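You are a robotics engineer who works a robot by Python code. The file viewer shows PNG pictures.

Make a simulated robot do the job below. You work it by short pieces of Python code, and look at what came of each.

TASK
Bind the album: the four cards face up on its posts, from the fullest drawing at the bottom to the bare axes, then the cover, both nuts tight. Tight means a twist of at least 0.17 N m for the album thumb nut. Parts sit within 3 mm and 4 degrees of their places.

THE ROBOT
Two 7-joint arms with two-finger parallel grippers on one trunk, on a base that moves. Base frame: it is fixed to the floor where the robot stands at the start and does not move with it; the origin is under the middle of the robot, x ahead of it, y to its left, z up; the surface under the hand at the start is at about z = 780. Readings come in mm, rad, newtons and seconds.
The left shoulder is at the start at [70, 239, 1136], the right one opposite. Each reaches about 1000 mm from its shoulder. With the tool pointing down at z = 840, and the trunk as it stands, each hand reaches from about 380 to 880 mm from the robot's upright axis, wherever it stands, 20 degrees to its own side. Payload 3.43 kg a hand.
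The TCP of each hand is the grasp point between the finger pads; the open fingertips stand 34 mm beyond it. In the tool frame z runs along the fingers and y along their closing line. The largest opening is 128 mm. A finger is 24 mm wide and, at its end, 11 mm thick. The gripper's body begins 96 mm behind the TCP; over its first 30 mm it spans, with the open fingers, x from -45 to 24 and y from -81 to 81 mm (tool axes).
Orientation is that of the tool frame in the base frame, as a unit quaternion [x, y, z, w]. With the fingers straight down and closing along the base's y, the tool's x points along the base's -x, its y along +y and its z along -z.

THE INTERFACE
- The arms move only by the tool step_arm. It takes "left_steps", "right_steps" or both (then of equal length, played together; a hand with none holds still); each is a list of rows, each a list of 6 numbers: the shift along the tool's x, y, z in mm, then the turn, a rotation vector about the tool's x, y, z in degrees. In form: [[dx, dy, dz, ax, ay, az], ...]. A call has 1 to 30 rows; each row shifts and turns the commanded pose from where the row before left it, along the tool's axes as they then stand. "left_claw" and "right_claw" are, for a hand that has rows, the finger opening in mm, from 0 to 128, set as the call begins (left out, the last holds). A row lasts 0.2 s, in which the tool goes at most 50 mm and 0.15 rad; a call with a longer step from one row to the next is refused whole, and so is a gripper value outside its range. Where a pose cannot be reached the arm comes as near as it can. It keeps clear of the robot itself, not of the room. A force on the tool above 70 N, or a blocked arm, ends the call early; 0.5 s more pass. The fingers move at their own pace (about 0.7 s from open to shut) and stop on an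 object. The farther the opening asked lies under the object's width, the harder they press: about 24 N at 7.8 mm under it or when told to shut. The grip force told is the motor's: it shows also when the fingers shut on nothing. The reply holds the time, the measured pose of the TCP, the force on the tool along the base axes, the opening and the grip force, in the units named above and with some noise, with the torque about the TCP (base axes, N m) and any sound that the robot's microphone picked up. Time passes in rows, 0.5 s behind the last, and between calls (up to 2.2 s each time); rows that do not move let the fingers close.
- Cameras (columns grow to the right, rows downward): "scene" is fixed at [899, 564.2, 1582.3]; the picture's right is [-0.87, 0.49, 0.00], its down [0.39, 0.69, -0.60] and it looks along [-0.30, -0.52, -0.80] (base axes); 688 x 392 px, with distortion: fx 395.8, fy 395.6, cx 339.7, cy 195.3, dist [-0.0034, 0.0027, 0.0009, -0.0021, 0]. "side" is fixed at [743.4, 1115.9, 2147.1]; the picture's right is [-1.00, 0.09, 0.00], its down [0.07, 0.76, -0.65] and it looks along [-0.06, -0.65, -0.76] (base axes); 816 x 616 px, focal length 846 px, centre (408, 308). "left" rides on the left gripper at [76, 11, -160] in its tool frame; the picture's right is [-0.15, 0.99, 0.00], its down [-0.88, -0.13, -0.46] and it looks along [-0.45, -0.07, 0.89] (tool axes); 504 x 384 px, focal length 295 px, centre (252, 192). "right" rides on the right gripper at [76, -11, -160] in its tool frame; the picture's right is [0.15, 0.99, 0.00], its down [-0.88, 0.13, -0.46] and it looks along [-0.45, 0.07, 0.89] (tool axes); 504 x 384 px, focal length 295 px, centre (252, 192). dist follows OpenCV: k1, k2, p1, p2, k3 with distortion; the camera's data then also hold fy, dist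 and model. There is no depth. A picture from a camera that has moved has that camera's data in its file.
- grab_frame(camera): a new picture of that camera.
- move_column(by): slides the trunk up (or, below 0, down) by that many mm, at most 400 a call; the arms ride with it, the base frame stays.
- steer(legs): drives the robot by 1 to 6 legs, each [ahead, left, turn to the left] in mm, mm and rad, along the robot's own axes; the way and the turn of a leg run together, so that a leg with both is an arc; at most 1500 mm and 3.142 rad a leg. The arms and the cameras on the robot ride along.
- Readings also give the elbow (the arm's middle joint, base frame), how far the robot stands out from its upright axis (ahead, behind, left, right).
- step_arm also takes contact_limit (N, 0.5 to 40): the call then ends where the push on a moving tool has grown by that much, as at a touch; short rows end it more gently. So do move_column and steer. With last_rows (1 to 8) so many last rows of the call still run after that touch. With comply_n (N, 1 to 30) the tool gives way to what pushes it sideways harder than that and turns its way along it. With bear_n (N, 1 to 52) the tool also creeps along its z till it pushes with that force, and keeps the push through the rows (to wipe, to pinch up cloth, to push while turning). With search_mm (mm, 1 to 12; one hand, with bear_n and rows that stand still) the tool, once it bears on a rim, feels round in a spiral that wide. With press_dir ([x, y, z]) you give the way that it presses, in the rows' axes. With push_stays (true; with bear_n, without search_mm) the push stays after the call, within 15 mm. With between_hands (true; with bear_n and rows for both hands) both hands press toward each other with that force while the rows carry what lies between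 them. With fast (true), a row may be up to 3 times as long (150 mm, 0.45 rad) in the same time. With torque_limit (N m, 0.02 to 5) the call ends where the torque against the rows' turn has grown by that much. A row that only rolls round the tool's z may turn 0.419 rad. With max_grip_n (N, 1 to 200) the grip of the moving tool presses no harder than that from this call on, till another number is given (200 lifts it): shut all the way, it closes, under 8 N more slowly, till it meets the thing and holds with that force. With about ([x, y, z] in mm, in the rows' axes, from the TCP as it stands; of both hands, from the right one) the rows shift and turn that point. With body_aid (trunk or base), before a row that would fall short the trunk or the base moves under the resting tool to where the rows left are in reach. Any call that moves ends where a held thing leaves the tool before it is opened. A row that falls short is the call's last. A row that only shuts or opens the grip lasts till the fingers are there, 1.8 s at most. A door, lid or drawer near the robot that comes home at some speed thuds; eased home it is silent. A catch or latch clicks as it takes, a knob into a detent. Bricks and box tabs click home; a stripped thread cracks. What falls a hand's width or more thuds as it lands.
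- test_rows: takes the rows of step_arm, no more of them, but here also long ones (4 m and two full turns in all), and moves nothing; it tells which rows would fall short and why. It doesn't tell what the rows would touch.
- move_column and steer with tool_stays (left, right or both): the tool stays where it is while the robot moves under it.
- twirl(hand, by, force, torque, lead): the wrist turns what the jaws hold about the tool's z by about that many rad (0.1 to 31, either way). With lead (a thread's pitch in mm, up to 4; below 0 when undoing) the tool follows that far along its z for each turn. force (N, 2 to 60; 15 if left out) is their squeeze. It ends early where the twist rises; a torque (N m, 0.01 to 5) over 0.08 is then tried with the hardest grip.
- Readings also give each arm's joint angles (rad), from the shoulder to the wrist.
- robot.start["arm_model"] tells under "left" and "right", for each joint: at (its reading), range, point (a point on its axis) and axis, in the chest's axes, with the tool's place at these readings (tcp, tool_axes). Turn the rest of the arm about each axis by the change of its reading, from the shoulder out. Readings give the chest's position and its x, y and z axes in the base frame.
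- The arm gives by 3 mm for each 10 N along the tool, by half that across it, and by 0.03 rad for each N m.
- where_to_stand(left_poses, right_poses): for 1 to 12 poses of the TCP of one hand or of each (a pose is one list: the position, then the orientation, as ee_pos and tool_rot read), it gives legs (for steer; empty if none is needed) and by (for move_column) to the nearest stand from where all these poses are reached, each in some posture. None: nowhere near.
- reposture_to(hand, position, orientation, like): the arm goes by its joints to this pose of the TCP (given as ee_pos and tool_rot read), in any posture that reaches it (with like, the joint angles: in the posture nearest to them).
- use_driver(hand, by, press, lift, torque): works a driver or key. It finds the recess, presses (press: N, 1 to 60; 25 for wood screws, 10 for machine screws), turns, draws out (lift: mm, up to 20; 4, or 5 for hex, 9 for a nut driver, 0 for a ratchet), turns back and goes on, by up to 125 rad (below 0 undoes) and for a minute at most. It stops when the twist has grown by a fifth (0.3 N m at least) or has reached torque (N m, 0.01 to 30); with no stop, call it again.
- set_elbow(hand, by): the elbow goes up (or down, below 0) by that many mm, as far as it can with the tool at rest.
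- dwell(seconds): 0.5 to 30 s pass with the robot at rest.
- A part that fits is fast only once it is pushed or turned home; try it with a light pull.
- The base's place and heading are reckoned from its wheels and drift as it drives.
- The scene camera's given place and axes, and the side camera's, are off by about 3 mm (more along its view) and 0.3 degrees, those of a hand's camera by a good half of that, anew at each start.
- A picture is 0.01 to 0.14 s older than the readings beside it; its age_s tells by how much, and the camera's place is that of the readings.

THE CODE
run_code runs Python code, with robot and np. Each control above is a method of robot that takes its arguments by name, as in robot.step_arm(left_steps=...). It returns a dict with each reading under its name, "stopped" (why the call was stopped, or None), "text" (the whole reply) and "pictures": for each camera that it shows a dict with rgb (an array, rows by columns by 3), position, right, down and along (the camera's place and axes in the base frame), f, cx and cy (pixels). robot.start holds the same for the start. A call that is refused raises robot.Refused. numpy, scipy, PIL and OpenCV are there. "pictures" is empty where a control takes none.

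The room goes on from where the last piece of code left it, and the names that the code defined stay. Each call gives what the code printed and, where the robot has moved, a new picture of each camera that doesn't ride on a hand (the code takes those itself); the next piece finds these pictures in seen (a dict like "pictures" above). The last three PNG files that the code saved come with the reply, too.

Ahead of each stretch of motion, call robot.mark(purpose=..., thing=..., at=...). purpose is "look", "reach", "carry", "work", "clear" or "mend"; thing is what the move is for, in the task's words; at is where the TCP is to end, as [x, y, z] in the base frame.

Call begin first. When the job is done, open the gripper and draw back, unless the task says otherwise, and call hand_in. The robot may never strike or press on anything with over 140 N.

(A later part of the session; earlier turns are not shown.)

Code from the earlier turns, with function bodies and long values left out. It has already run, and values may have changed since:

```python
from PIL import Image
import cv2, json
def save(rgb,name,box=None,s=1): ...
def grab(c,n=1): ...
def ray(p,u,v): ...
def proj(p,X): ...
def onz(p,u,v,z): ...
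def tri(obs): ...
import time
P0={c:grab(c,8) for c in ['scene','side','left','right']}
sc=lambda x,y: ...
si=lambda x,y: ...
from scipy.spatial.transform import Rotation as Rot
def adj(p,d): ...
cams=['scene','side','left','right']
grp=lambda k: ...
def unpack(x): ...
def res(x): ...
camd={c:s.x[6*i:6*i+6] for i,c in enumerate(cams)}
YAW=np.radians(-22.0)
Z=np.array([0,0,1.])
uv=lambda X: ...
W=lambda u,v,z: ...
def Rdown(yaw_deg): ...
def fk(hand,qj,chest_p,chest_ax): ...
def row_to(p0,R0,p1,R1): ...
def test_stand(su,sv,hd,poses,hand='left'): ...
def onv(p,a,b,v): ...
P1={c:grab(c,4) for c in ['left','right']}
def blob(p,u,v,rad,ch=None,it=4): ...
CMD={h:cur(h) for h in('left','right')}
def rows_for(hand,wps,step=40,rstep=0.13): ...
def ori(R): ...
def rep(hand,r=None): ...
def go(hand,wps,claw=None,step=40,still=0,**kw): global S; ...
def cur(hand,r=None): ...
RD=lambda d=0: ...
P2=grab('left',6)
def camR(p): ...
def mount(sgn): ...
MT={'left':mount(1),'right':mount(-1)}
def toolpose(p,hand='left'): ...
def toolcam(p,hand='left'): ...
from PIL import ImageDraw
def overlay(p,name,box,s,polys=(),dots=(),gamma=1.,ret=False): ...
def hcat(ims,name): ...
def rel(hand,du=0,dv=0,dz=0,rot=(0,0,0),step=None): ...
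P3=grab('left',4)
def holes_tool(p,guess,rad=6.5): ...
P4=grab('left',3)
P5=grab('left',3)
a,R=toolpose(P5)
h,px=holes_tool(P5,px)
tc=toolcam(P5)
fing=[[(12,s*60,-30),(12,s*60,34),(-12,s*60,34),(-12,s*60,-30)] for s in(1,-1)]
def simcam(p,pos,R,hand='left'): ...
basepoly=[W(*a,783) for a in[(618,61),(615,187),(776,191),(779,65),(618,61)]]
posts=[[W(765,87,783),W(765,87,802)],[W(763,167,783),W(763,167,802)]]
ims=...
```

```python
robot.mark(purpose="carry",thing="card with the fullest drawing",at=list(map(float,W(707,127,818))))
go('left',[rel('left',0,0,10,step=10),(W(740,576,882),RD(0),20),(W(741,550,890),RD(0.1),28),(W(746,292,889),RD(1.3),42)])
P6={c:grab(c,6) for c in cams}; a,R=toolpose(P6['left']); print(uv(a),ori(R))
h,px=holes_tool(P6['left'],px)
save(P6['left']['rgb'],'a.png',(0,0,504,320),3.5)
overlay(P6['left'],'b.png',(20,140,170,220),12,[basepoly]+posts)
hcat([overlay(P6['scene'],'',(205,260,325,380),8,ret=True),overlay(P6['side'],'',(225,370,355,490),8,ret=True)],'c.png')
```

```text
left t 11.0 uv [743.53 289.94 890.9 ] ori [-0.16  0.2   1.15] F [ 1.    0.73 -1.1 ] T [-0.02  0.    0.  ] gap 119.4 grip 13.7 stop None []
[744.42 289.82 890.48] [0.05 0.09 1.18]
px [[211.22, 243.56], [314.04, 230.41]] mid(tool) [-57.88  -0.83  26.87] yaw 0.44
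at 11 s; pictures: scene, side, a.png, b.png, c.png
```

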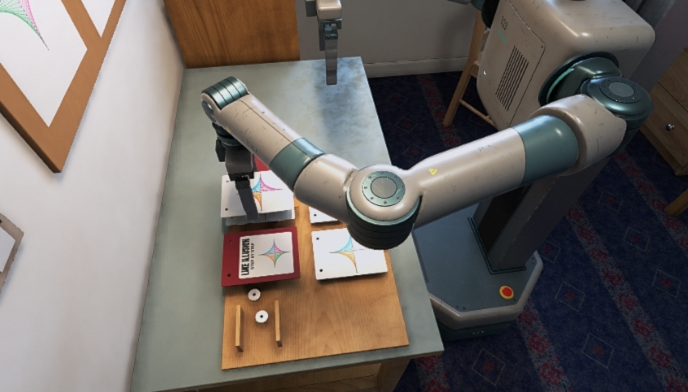

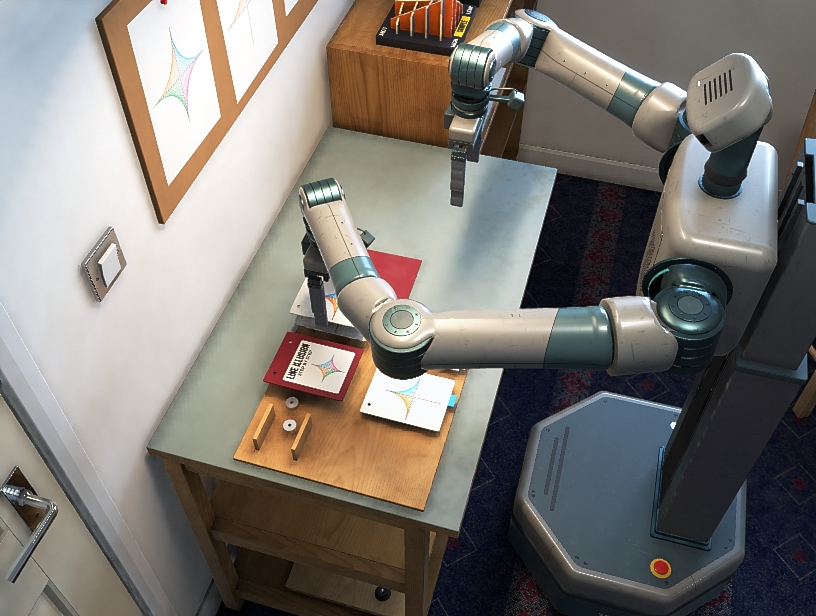

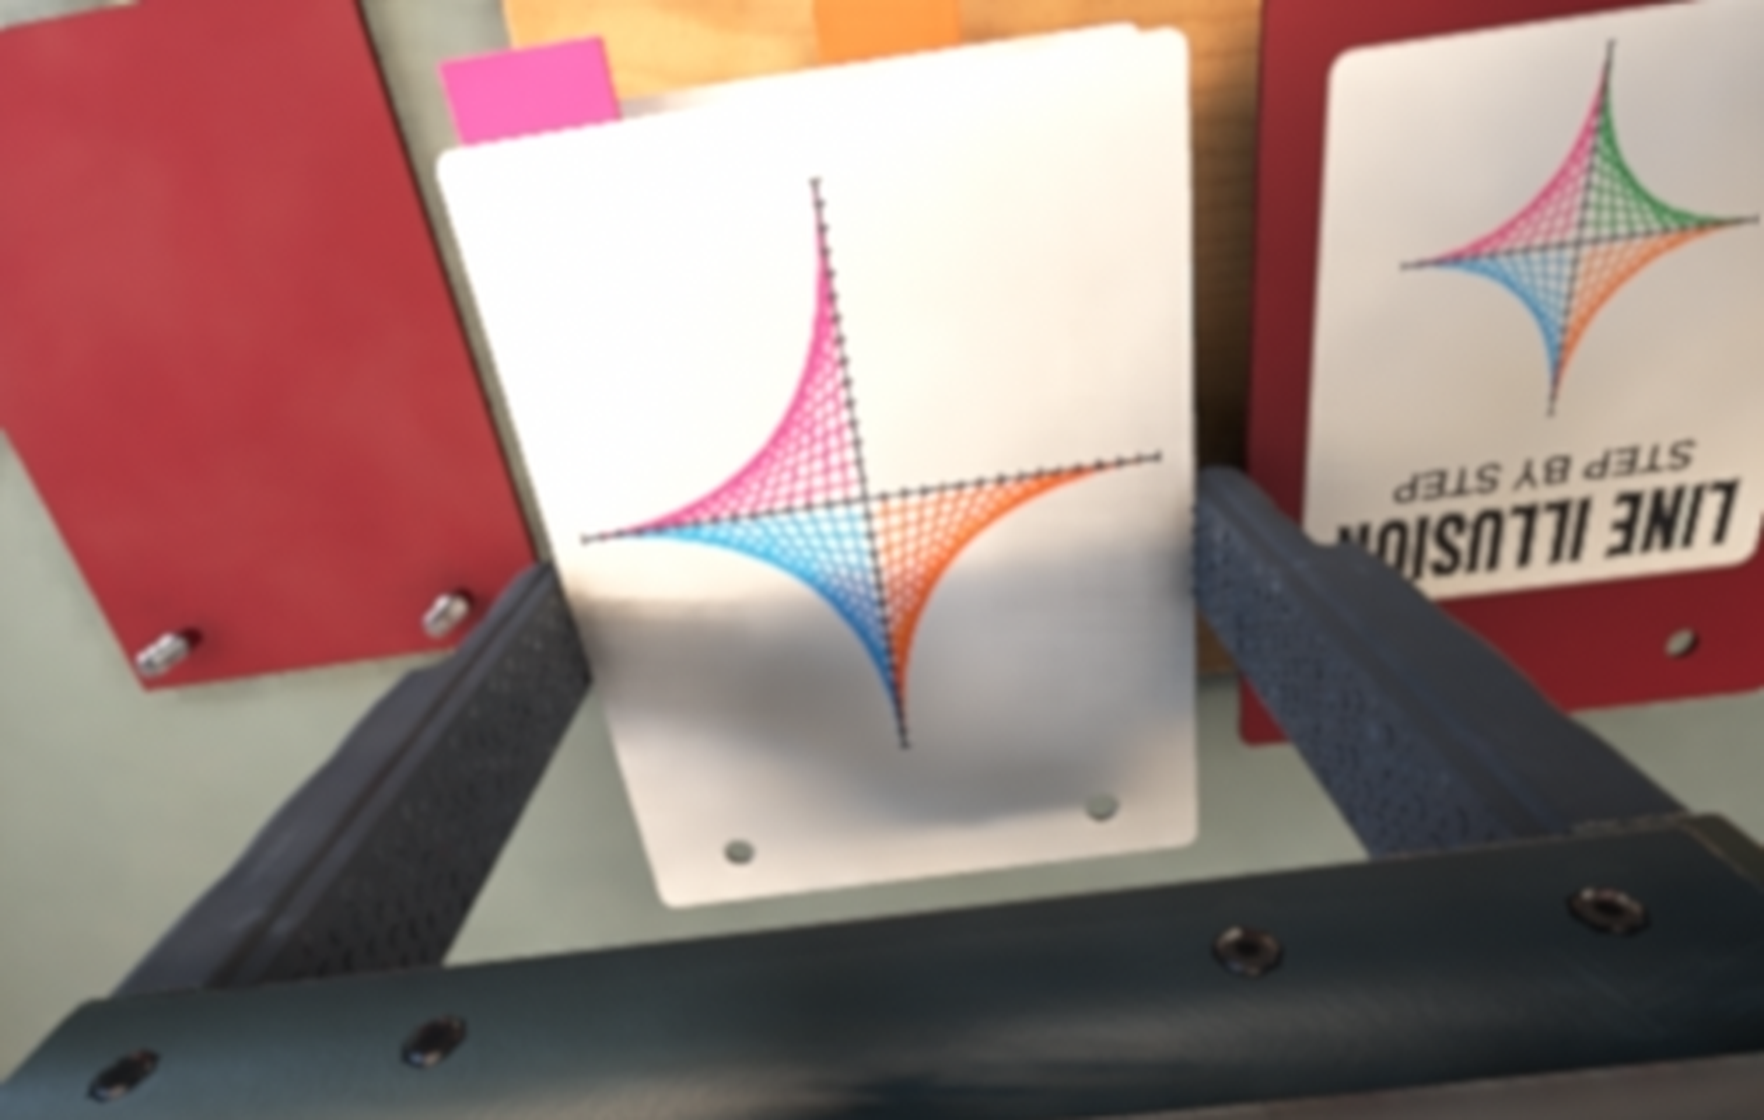

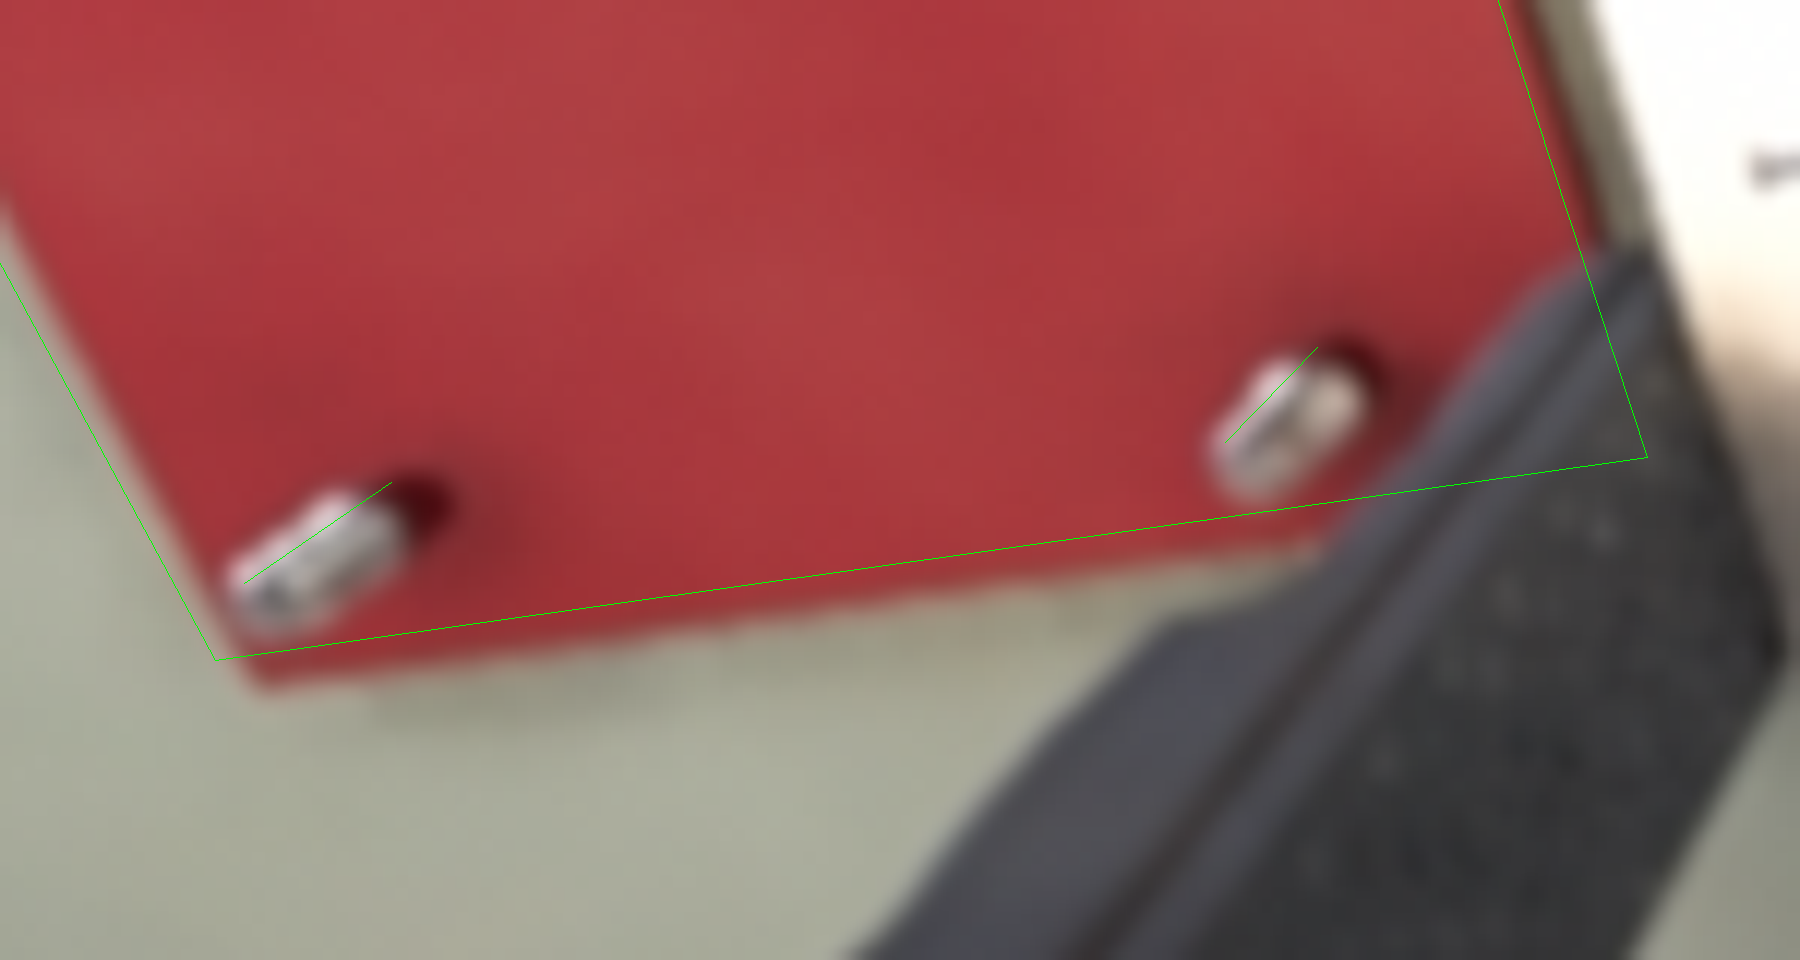

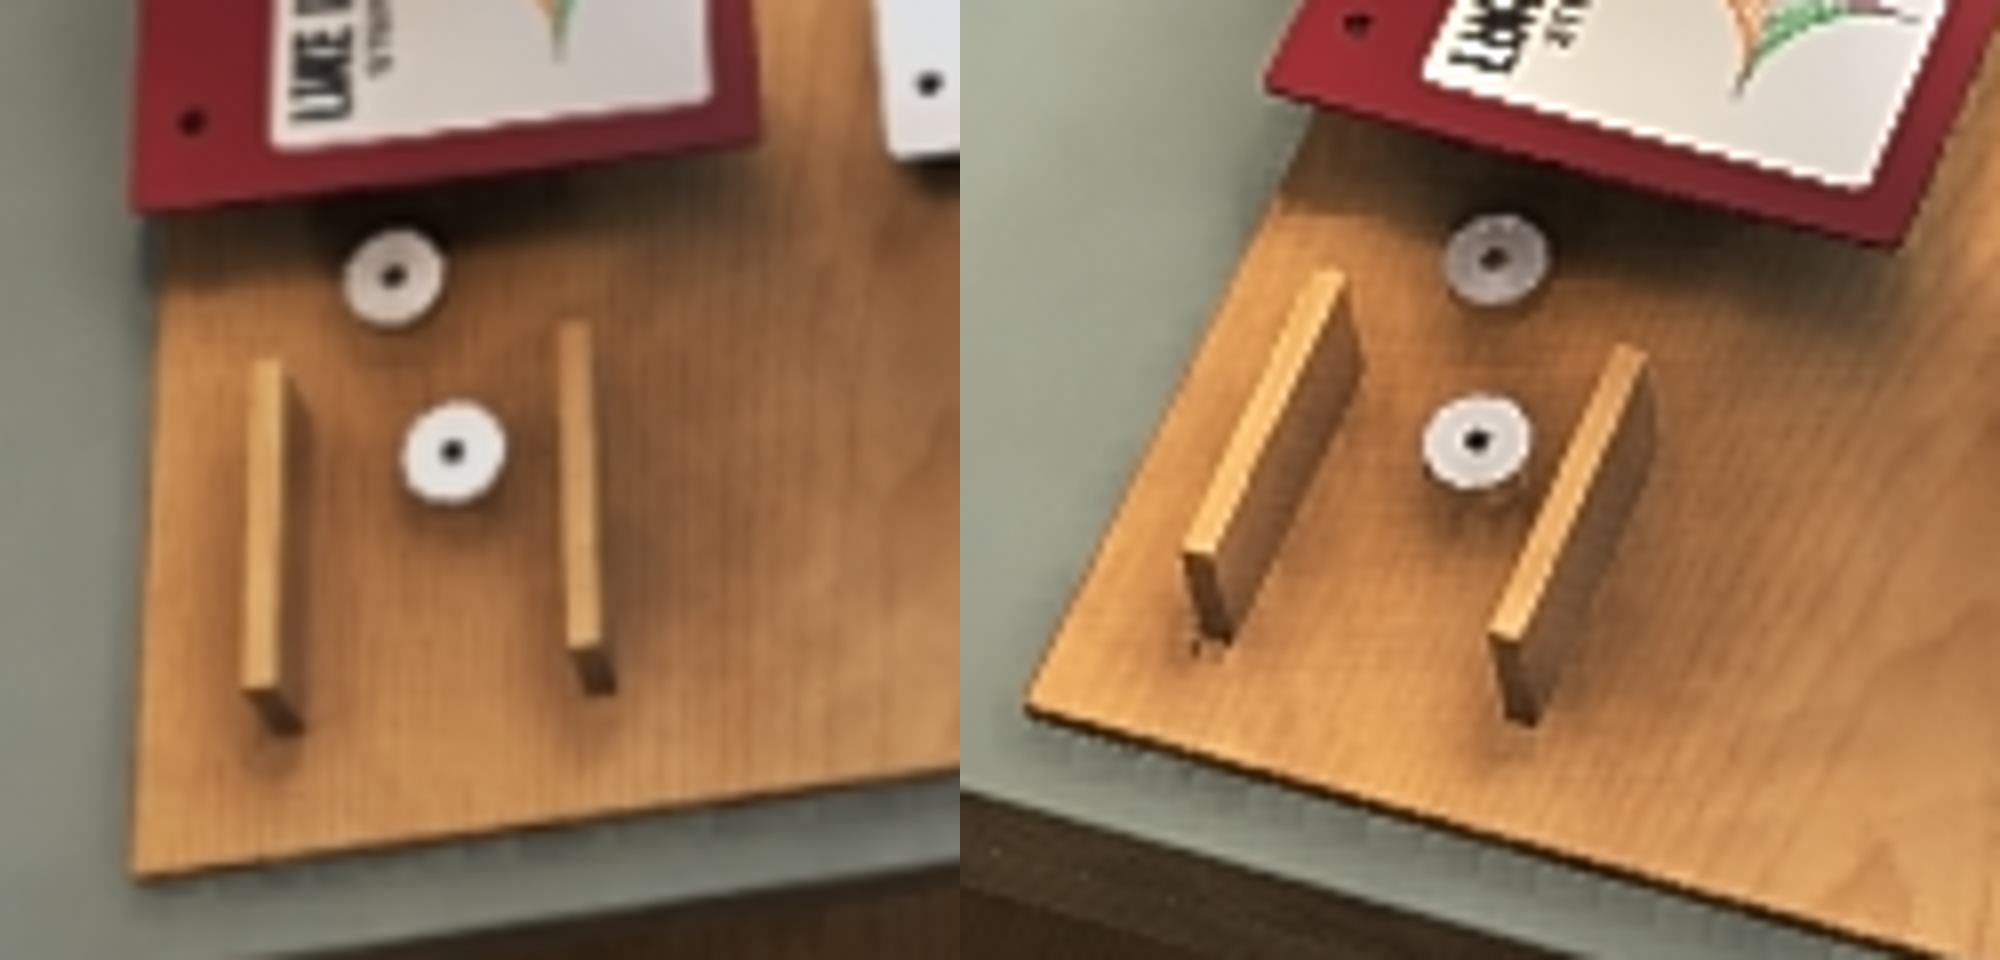

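```python
from scipy import ndimage as ndi
from scipy.optimize import least_squares
# all in table (u,v,z) coordinates
RW=Rot.from_euler('z',-YAW).as_matrix()
PAR={}; PRI={}
def par(k,val,sig):
    PAR[k]=np.array(val,float); PRI[k]=(np.array(val,float),np.array(sig,float)*np.ones(len(val)))
par('d_card',[155,120,12,1.0],[1,.15,1,.3]); par('d_cov',[160,124,14,2.5],[2,2,2,.5]); par('d_board',[365,424,0,4],[10,10,.01,1])
OBJ={}
def obj(k,dim,c,yaw,sig=(5,5,5,.005,.005,3),held=False):
    OBJ[k]=dict(dim=dim,held=held); par('o_'+k,list(c)+[0,0,yaw],sig)
obj('pk','d_card',(730,579,828.5),.3);obj('or','d_card',(731,288,828.5),.3);obj('ax','d_card',(541,288,804.5),.3);obj('bl','d_card',(540.5,433.5,804.5),.3)
obj('cv','d_cov',(730.5,434,829.5),.3);obj('base','d_cov',(698,128,783.5),1.7);obj('board','d_board',(631,433,784.5),.3)
par('m_left',[0]*6,[1.7]*3+[.17]*3);par('m_right',[0]*6,[1.7]*3+[.17]*3)
for c in('scene','side'): par('m_'+c,[0]*6,[5]*3+[.4]*3)
def rv(a): return cv2.Rodrigues(np.radians(np.array(a,float)))[0]
PIC={}
def gmask(cam,gap=128):
    p=toolcam(P1[cam],cam); im=Image.new('L',(504,384),0); d=ImageDraw.Draw(im)
    for s in(1,-1):
        q=[(x,s*(gap/2+y),z) for x in(-13,13) for y,z in((0,34),(11,34),(18,0),(24,-70),(0,-70))]
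        hull=cv2.convexHull(proj(p,q).astype(np.float32))[:,0]; d.polygon([tuple(x) for x in hull],fill=255)
    d.polygon([(0,288),(504,229),(504,384),(0,384)] if cam=='left' else [(0,229),(504,288),(504,384),(0,384)],fill=255)
    return ndi.binary_dilation(np.array(im)>0,iterations=5)
def addpic(k,cam,p,objs,gap=128,sig=(1,1,1,.12,.12,.15),mask=None,pose=None):
    hand=cam in('left','right')
    m=gmask(cam,gap) if hand else np.zeros(p['rgb'].shape[:2],bool)
    if mask is not None: m|=mask
    PIC[k]=dict(cam=cam,p=p,objs=list(objs),mask=m,edges=[],pts=[],pose=pose or k)
    if hand and pose is None: par('p_'+k,[0]*6,sig)
    par('b_'+k,[0,0],.5)
def tool_of(k,A):
    c=PIC[k]; 
    if 'tp' not in c:
        a,R=toolpose(c['p'],c['cam']); c['tp']=(RW@a,RW@R.as_matrix())
    d=A['p_'+k]; return c['tp'][0]+d[:3],rv(d[3:])@c['tp'][1]
def cam_of(k,A=None):
    A=A or PAR; c=PIC[k]; p=c['p']; q=dict(p); m=A['m_'+c['cam']]
    if c['cam'] in MT:
        a,R=tool_of(c['pose'],A); q['position']=a+R@(MT[c['cam']][0]+m[:3]); M=R@rv(m[3:])@MTM[c['cam']]
    else:
        q['position']=RW@p['position']+m[:3]; M=rv(m[3:])@RW@np.stack([p['right'],p['down'],p['along']],1)
    q['right'],q['down'],q['along']=M.T; return q
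MTM={c:MT[c][1].as_matrix() for c in MT}
FLIP=np.diag([-1.,1,-1])
def opose(o,A=None):
    A=A or PAR
    if '@' in o:
        o,k=o.split('@'); x=A['o_'+o]; a,R=tool_of(k,A); R=R@FLIP; return a+R@x[:3],R@rv(x[3:]),A[OBJ[o]['dim']]
    x=A['o_'+o]; return x[:3],rv(x[3:]),A[OBJ[o]['dim']]
CS=np.array([(1,-1),(1,1),(-1,1),(-1,-1),(1,-1)]); NS=np.array([(1,0,0),(0,1,0),(-1,0,0),(0,-1,0)])
def oedge(o,e,cp,A=None):
    c,R,d=opose(o,A); E=np.c_[CS[e:e+2]*d[:2]/2,[0,0]]
    if (R.T@(cp-c)-E[0])@NS[e]>0 and OBJ[o.split('@')[0]]['dim']=='d_cov': E[:,2]=-d[3]
    return E@R.T+c
def ohole(o,i,A=None,dz=0):
    c,R,d=opose(o,A); return c+R@np.array([d[0]/2-d[2],(-40,40)[i],dz])
def occl(X,cp,objs,me,mg=4):
    bad=np.zeros(len(X),bool)
    for o in objs:
        if o==me: continue
        c,R,d=opose(o); a=(X-c)@R; b=(cp-c)@R
        t=-a[:,2]/(b[2]-a[:,2]); h=a+(b-a)*t[:,None]
        tab=14 if OBJ[o.split('@')[0]]['dim']=='d_card' else 0
        bad|=(t>1e-3)&(h[:,0]<d[0]/2+mg)&(h[:,0]>-d[0]/2-mg-tab)&(abs(h[:,1])<d[1]/2+mg)
    return bad
def extract(k,win=3.,only=None,mg=4):
    c=PIC[k]; q=cam_of(k); c['edges']=[]; rgb=c['p']['rgb']; Hh,Ww=rgb.shape[:2]
    for o in c['objs']:
        if only and o not in only: continue
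        kind=OBJ[o.split('@')[0]]['dim']
        g=rgb[...,2] if kind=='d_card' else -rgb[...,1] if kind=='d_cov' else rgb[...,0]-rgb[...,2]
        for e in range(4):
            if (o,e) in c.get('skip',()): continue
            E=oedge(o,e,q['position']); L=np.linalg.norm(E[1]-E[0]); t=np.arange(6,L-6,2.)/L
            X=E[0]+(E[1]-E[0])*t[:,None]
            ok=((X-q['position'])@q['along']>60)&~occl(X,q['position'],c['objs'],o,mg); X=X[ok]
            if len(X)<6: continue
            x=proj(q,X); tg=proj(q,X+(E[1]-E[0])/L)-x; n=np.c_[tg[:,1],-tg[:,0]]; n/=np.linalg.norm(n,axis=1)[:,None]
            n*=np.sign(((proj(q,X+opose(o)[1]@NS[e])-x)*n).sum(1))[:,None]
            ok=(x[:,0]>4)&(x[:,0]<Ww-4)&(x[:,1]>4)&(x[:,1]<Hh-4); x,n=x[ok],n[ok]
            ok=~c['mask'][x[:,1].astype(int),x[:,0].astype(int)]; x,n=x[ok],n[ok]
            if len(x)<6: continue
            s=np.arange(-win-2,win+2.01,.25); Q=x[:,None]+n[:,None]*s[None,:,None]
            pr=ndi.map_coordinates(g,[Q[...,1]-.5,Q[...,0]-.5],order=1,mode='nearest')
            gr=-ndi.gaussian_filter1d(pr,2.5,axis=1,order=1)*4
            i=np.argmax(gr[:,8:-8],1)+8; r=np.arange(len(x)); a,b,cc=gr[r,i-1],gr[r,i],gr[r,i+1]
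            ok=(b>5)&(b>=a)&(b>=cc); off=s[i]+.25*.5*(a-cc)/(a-2*b+cc-1e-9)
            y=(x+n*off[:,None])[ok]
            if len(y)<6: continue
            tt=np.linalg.norm(x-x[0],axis=1)[ok]; of=off[ok]; best=None; rng=np.random.default_rng(0)
            for _ in range(40):
                i,j=rng.choice(len(y),2,replace=False); sl=(of[i]-of[j])/(tt[i]-tt[j])
                if abs(sl)>.05: continue
                inl=abs(of-of[i]-sl*(tt-tt[i]))<.45
                if best is None or inl.sum()>best.sum(): best=inl
            if best is None or best.sum()<max(6,.5*len(x)): continue
            co=np.polyfit(tt[best],of[best],1); idx=np.where(best)[0]; idx=idx[[len(idx)//5,-1-len(idx)//5]]
            yy=x[ok][idx]+n[ok][idx]*np.polyval(co,tt[idx])[:,None]
            sg=(.15+.5/np.sqrt(best.sum()))*(2 if kind=='d_board' else 1)
            c['edges'].append((o,e,yy,n[ok][idx],sg))
def resid_pic(k,A):
    c=PIC[k]; q=cam_of(k,A); r=[]
    for o,e,yy,n,sg in c['edges']:
        E=oedge(o,e,q['position'],A); N=np.cross(E[0]-q['position'],E[1]-q['position'])
        M=np.stack([q['right'],q['down'],q['along']]); l=M@N; l=l/np.hypot(l[0],l[1]); l*=np.sign(l[:2]@n[0])
        kind=OBJ[o.split('@')[0]]['dim']; b=A['b_'+k][0] if kind=='d_card' else A['b_'+k][1] if kind=='d_cov' else 0
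        key=(id(yy))
        if key not in UND: 
            UND[key]=(yy,np.array([(lambda d:d/d[2])(M@ray(q,*y)[1]) for y in yy]))
        r+=list((UND[key][1]@l*q['f']-b)/sg)
    for f,y,sg in c['pts']: r+=list((proj(q,f(A))[0]-y)/sg)
    return np.array(r)
UND={}
def solve(pics=None,free=None,it=4,verbose=True):
    global COV
    pics=pics or list(PIC); free=free or list(PAR)
    ix={}; n=0
    for f in free: ix[f]=slice(n,n+len(PAR[f])); n+=len(PAR[f])
    class Tr(dict):
        def __getitem__(s,k): s.used.add(k); return PAR[k]
        def __bool__(s): return True
    for _ in range(it):
        Hm=np.zeros((n,n)); g=np.zeros(n); rms={}
        for f in free:
            w=1/PRI[f][1]**2; Hm[ix[f],ix[f]]+=np.diag(w); g[ix[f]]+=w*(PAR[f]-PRI[f][0])
        for k in pics:
            tr=Tr(); tr.used=set(); r=resid_pic(k,tr)
            if not len(r): continue
            J=np.zeros((len(r),n))
            for f in tr.used&set(free):
                for j in range(len(PAR[f])):
                    PAR[f][j]+=1e-3; J[:,ix[f].start+j]=(resid_pic(k,PAR)-r)/1e-3; PAR[f][j]-=1e-3
            w=1/np.sqrt(1+(r/1.5)**2); Hm+=J.T@(J*w[:,None]); g+=J.T@(w*r); rms[k]=(len(r),round(float(np.sqrt(np.mean(r**2))),2))
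        d=-np.linalg.solve(Hm,g)
        for f in free: PAR[f]+=d[ix[f]]
    COV=(np.linalg.inv(Hm),ix)
    if verbose: print(rms)
def sd(fun):
    C,ix=COV; y=fun(); J=np.zeros((len(y),len(C)))
    for f in ix:
        for j in range(len(PAR[f])):
            PAR[f][j]+=1e-3; J[:,ix[f].start+j]=(fun()-y)/1e-3; PAR[f][j]-=1e-3
    return y,np.sqrt(np.diag(J@C@J.T))
def show(k,box,s,extra=(),gamma=1):
    q=cam_of(k); im=overlay(q,'',box,s,extra,ret=True,gamma=gamma); d=ImageDraw.Draw(im)
    for o,e,yy,n,sg in PIC[k]['edges']:
        d.line([tuple(x) for x in (yy-box[:2])*s],fill=(0,0,255),width=1)
    return im
ALL=['pk','or','ax','bl','cv','base','board']
for c in cams: addpic('0'+c,c,P0[c],ALL,sig=(3,3,1,.12,.12,.4))
for c in('left','right'): addpic('1'+c,c,P1[c],ALL)
addpic('2','left',P2,ALL);addpic('3','left',P3,ALL);addpic('4','left',P4,ALL)
obj('pkH','d_card',(-8.6,-.4,-26),0.4,(3,3,3,1,1,1),True)
addpic('5','left',P5,['pkH@5']+ALL[1:],gap=120)
addpic('6','left',P6['left'],['pkH@6']+ALL[1:],gap=120); PIC['6']['skip']=[('pkH@6',2)]
for c in('scene','side'):
    PAR['m_'+c]=np.r_[RW@camd[c][:3]+[0,2,0],RW@camd[c][3:]]
t0=time.time()
for win in(4,2):
    for k in PIC: extract(k,win)
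    if win==2:
        for k,c in PIC.items():
            q=cam_of(k); c['pts']=[]
            for o in c['objs']:
                if o in('base','board','cv') or k=='6': continue
                for i in(0,1):
                    X=ohole(o,i); x=proj(q,X)[0]
                    if not(15<x[0]<q['rgb'].shape[1]-15 and 15<x[1]<q['rgb'].shape[0]-15) or c['mask'][int(x[1]),int(x[0])] or occl(X[None],q['position'],c['objs'],o)[0]: continue
                    y=np.array(blob(q,*x,3.3*q['f']/((X-q['position'])@q['along'])+1.8))
                    if np.linalg.norm(y-x)<2: c['pts'].append((lambda A,o=o,i=i:ohole(o,i,A,-.3),y,.2))
    solve(it=3)
print(time.time()-t0)
for k in PAR: print(k,PAR[k])
hcat([show('6',(0,0,504,300),2),show('1left',(0,0,504,300),2)],'a.png')
```

```text
{'0scene': (52, 0.34), '0side': (52, 0.4), '0left': (30, 0.28), '0right': (30, 0.38), '1left': (50, 0.32), '1right': (26, 0.4), '2': (20, 0.32), '3': (16, 0.16), '4': (16, 0.24), '5': (14, 0.21), '6': (14, 0.26)}
{'0scene': (68, 0.36), '0side': (68, 0.51), '0left': (34, 0.29), '0right': (32, 0.33), '1left': (68, 0.71), '1right': (34, 0.56), '2': (24, 0.38), '3': (20, 0.61), '4': (18, 0.64), '5': (18, 0.57), '6': (14, 0.42)}
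3.4094276428222656
d_card [154.84 120.16  12.5    1.  ]
d_cov [160.45 125.31  14.     3.18]
d_board [363.62 424.43   0.     4.  ]
o_pk [729.51 578.08 829.63  -0.     0.     0.13]
o_or [730.55 288.51 829.25  -0.    -0.     0.06]
o_ax [540.79 288.17 805.91   0.     0.     0.14]
o_bl [540.43 432.78 805.76   0.    -0.     0.16]
o_cv [729.86 433.33 829.74  -0.    -0.     0.11]
o_base [699.65 127.83 783.32  -0.     0.     1.43]
o_board [629.89 433.04 786.39   0.     0.     0.13]
m_left [ 0.15 -0.71  0.21 -0.07  0.06 -0.05]
m_right [-0.85  1.3   0.64  0.12 -0.07  0.12]
m_scene [-3.04 -0.52  1.4  -0.    0.46  0.38]
m_side [ 0.88 -3.88 -1.82  0.17  0.03  0.29]
b_0scene [0.14 0.08]
b_0side [0.19 0.12]
p_0left [ 0.76  1.87  0.27 -0.04 -0.02  0.12]
b_0left [ 0.51 -0.17]
p_0right [ 0.67  2.08 -0.07 -0.02 -0.01  0.07]
b_0right [ 0.65 -0.04]
p_1left [-0.4  -0.65 -0.41 -0.03  0.09 -0.1 ]
b_1left [ 0.47 -0.  ]
p_1right [ 0.13  0.27 -0.15 -0.05 -0.03 -0.12]
b_1right [0.54 0.03]
p_2 [ 0.19 -0.33  0.93 -0.08 -0.03 -0.04]
b_2 [0.32 0.01]
p_3 [ 0.65 -0.07 -0.56  0.13 -0.01  0.  ]
b_3 [0.29 0.13]
p_4 [-0.5   0.2   0.44  0.08 -0.04  0.08]
b_4 [0.32 0.09]
o_pkH [ -8.27  -0.7  -25.57  -0.37   0.16   0.01]
p_5 [ 0.54  0.52 -0.67  0.04  0.    0.01]
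b_5 [0.37 0.19]
p_6 [-0.63 -0.12 -0.03 -0.05  0.01  0.07]
b_6 [ 0.28 -0.1 ]
at 11 s; pictures: none, as the robot has not moved
```

```python
def ring(c,r,R=np.eye(3)):
    t=np.linspace(0,2*np.pi,33); return np.array(c)+np.c_[r*np.cos(t),r*np.sin(t),0*t]@R.T
def postm(e,prof):
    c,R,d=opose('base'); return [ring(c+R@[e,s,z],r) for s in(-40,40) for z,r in prof]
def zoom(k,X,half,s,polys=(),gamma=1):
    q=cam_of(k); x=proj(q,X)[0].round().astype(int)
    return overlay(q,'',(x[0]-half,x[1]-half,x[0]+half,x[1]+half),s,polys,gamma=gamma,ret=True)
def grid(rows,name):
    Wd=max(sum(i.width for i in r) for r in rows); im=Image.new('RGB',(Wd,sum(max(i.height for i in r) for r in rows))); y=0
    for r in rows:
        x=0
        for i in r: im.paste(i,(x,y)); x+=i.width
        y+=max(i.height for i in r)
    im.save(name)
pm=postm(65.3,[(0,3),(20,2)])
grid([[zoom(k,ohole('base',i,dz=10),hf,420//(2*hf),pm) for k,hf in(('6',14),('1right',7),('0right',7),('0side',7))] for i in(0,1)]+[[zoom('6',ohole('base',i,dz=10),14,15) for i in(0,1)]+[zoom('0left',ohole('base',0,dz=10),10,21,pm),zoom('0scene',ohole('base',1,dz=10),7,30,pm)]],'a.png')
grid([[zoom(k,ohole('pkH@'+k,i),9,25,[ring(ohole('pkH@'+k,i),3.5)],) for i in(0,1)] for k in('5','6')]+[[zoom('6',ohole('cv',1),9,25,[ring(ohole('cv',1),3.5),ring(ohole('cv',1,dz=-3),3.5)]),zoom('5',ohole('cv',0),9,25,[ring(ohole('cv',0),3.5),ring(ohole('cv',0,dz=-3),3.5)])]],'b.png')
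```

```text
at 11 s; pictures: a.png, b.png
```

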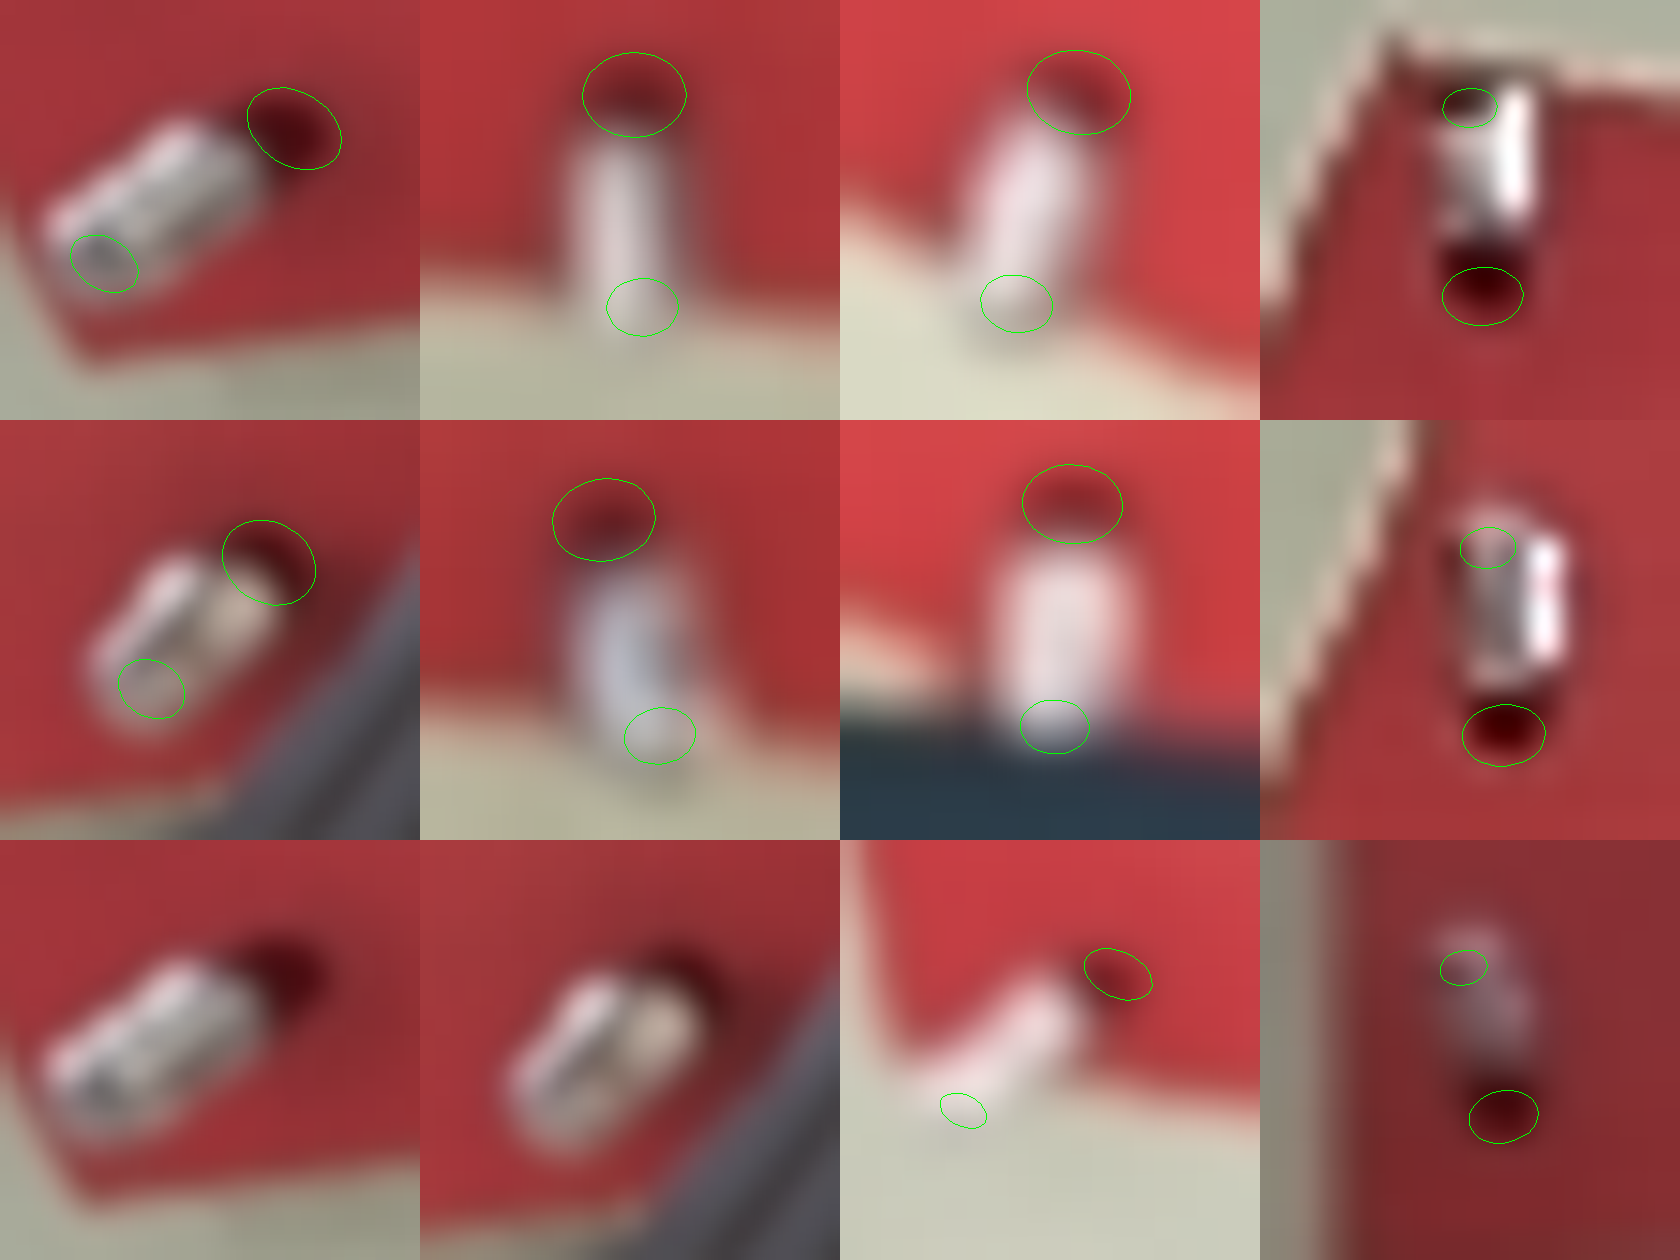

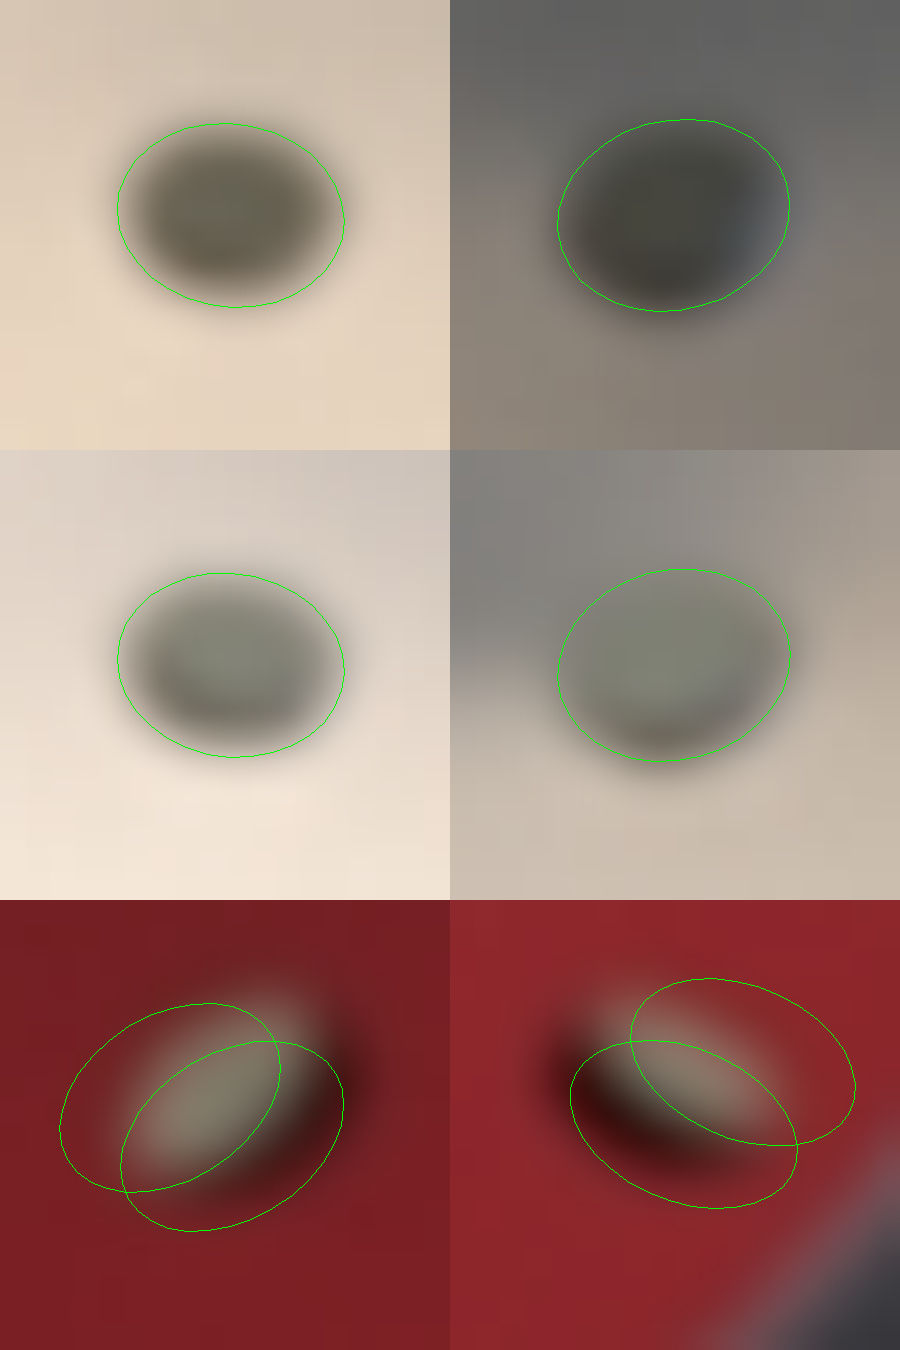

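```python
lin=lambda a:np.where(a/255<=.04045,a/255/12.92,((a/255+.055)/1.055)**2.4)
par('d_card',[155,120,12.5,1.2],[.1,.05,.1,.3]); par('d_cov',[160,125,15,2.5],[.15,.15,.1,.5])
for k in PIC: PIC[k]['pts']=[(f,y,.35) for f,y,s_ in PIC[k]['pts']]
solve(it=2)
for k in('6','1right','0right'):
    q=cam_of(k); L=lin(q['rgb']); g=L[...,0]-L[...,1]
    for i in(0,1):
        out=[]
        for z in(2,5,8,11,14):
            X=ohole('base',i,dz=z); n=np.cross(X-q['position'],Z); n/=np.linalg.norm(n); s=np.arange(-8,8.01,.25)
            x=proj(q,X+s[:,None]*n); pr=ndi.map_coordinates(g,[x[:,1]-.5,x[:,0]-.5],order=1)
            bg=np.interp(s,[-7.5,7.5],[pr[:5].mean(),pr[-5:].mean()]); al=1-pr/bg
            out.append((z,round(al.sum()*.25,1),round((al*s).sum()/al.sum(),2)))
        print(k,i,np.array(out).tolist())
print(PAR['o_base'],PAR['o_pkH'],PAR['d_cov'],PAR['m_left'])
print(sd(lambda:np.r_[ohole('base',0)-opose('or')[0],ohole('base',1)-opose('or')[0]]))
print(tool_of('6',PAR)[0],uv(CMD['left'][0]),ori(CMD['left'][1]))
print([ohole('pkH@6',i) for i in(0,1)],[ohole('base',i) for i in(0,1)])
```

```text
{'0scene': (68, 0.36), '0side': (68, 0.44), '0left': (34, 0.26), '0right': (32, 0.34), '1left': (68, 0.71), '1right': (34, 0.54), '2': (24, 0.35), '3': (20, 0.4), '4': (18, 0.48), '5': (18, 0.39), '6': (14, 0.29)}
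6 0 [[2.0, 5.4, -0.32], [5.0, 5.6, -0.12], [8.0, 6.1, 0.08], [11.0, 6.3, 0.42], [14.0, 5.8, 0.64]]
6 1 [[2.0, 4.0, 0.14], [5.0, 3.3, 0.85], [8.0, 3.2, 1.33], [11.0, 3.2, 2.25], [14.0, 2.9, 3.16]]
1right 0 [[2.0, 5.3, 0.18], [5.0, 5.5, 0.16], [8.0, 5.6, 0.17], [11.0, 5.8, 0.17], [14.0, 5.5, 0.2]]
1right 1 [[2.0, 4.9, 0.06], [5.0, 5.2, 0.29], [8.0, 5.5, 0.4], [11.0, 6.3, 0.37], [14.0, 7.0, 0.53]]
0right 0 [[2.0, 4.8, 0.26], [5.0, 5.0, 0.23], [8.0, 5.3, 0.21], [11.0, 5.5, 0.18], [14.0, 5.5, 0.31]]
0right 1 [[2.0, 4.9, -0.2], [5.0, 4.5, -0.09], [8.0, 4.5, 0.04], [11.0, 4.8, 0.12], [14.0, 5.3, 0.25]]
[699.84 127.78 783.56  -0.     0.     1.42] [ -8.1   -0.77 -25.42  -0.34   0.18   0.  ] [160.07 124.98  15.     3.22] [ 0.2  -0.65  0.39 -0.04 -0.01 -0.05]
(array([  35.11, -199.06,  -45.83,   33.13, -119.08,  -45.83]), array([0.41, 0.31, 0.41, 0.32, 0.31, 0.41]))
[743.84 289.58 890.42] [746. 292. 889.] [0.  0.  1.3]
[array([801.47, 250.05, 864.92]), array([799.75, 330.03, 864.47])] [array([765.85,  89.41, 783.56]), array([763.86, 169.38, 783.56])]
at 11 s; pictures: none, as the robot has not moved
```

```python
go('left',[rel('left',-31,-140,-14,(.2,0,.2),36),rel('left',-35.7,-160.6,-36,(.3,0,.2),31),rel('left',-35.7,-160.6,-55.5,(.3,0,.2),10)],still=1)
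P7={c:grab(c,6) for c in cams}
OB=ALL[1:]
addpic('7','left',P7['left'],['pkH@7']+OB,gap=120)
for c in('right','scene','side'): addpic('7'+c,c,P7[c],['pkH@7']+OB)
for w in(3,1.5):
    for k in('7','7right','7scene','7side'): extract(k,w,mg=3)
    solve(it=2)
def err(o): 
    e=[ohole(o,i)-ohole('base',i) for i in(0,1)]; return np.r_[(e[0]+e[1])/2,np.degrees((e[0][0]-e[1][0])/80),np.degrees((e[1][2]-e[0][2])/80)]
print(sd(lambda:err('pkH@7')),PAR['o_pkH'],PAR['p_7'])
pm=postm(65,[(20,3)])
show('7',(0,0,504,300),3.5,pm).save('a.png')
grid([[show('7right',(220,130,400,290),4),show('7scene',(220,120,330,230),6),show('7side',(310,220,440,340),5)]],'b.png')
grid([[zoom('7',ohole('pkH@7',i),10,22,m) for i in(0,1)] for m in(pm,[])],'c.png')
```

```text
left t 13.9 uv [709.83 131.48 833.8 ] ori [ 0.29 -0.29  1.61] F [-1.02  0.66 -0.5 ] T [ 0.01 -0.01 -0.02] gap 119.4 grip 13.9 stop None []
{'0scene': (68, 0.35), '0side': (68, 0.43), '0left': (34, 0.29), '0right': (32, 0.36), '1left': (68, 0.69), '1right': (34, 0.53), '2': (24, 0.37), '3': (20, 0.4), '4': (18, 0.46), '5': (18, 0.38), '6': (14, 0.38), '7': (14, 1.58), '7right': (30, 0.87), '7scene': (46, 0.37), '7side': (36, 0.46)}
{'0scene': (68, 0.35), '0side': (68, 0.44), '0left': (34, 0.3), '0right': (32, 0.39), '1left': (68, 0.69), '1right': (34, 0.53), '2': (24, 0.38), '3': (20, 0.4), '4': (18, 0.46), '5': (18, 0.4), '6': (14, 0.44), '7': (14, 0.78), '7right': (30, 0.84), '7scene': (46, 0.35), '7side': (38, 0.44)}
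(array([ 1.89,  2.38, 24.43,  0.2 , -0.17]), array([0.28, 0.3 , 0.43, 0.14, 0.18])) [ -8.22  -0.93 -25.82  -0.32   0.05   0.03] [-0.3   0.65  0.53 -0.03  0.01 -0.02]
at 14 s; pictures: scene, side, a.png, c.png
```

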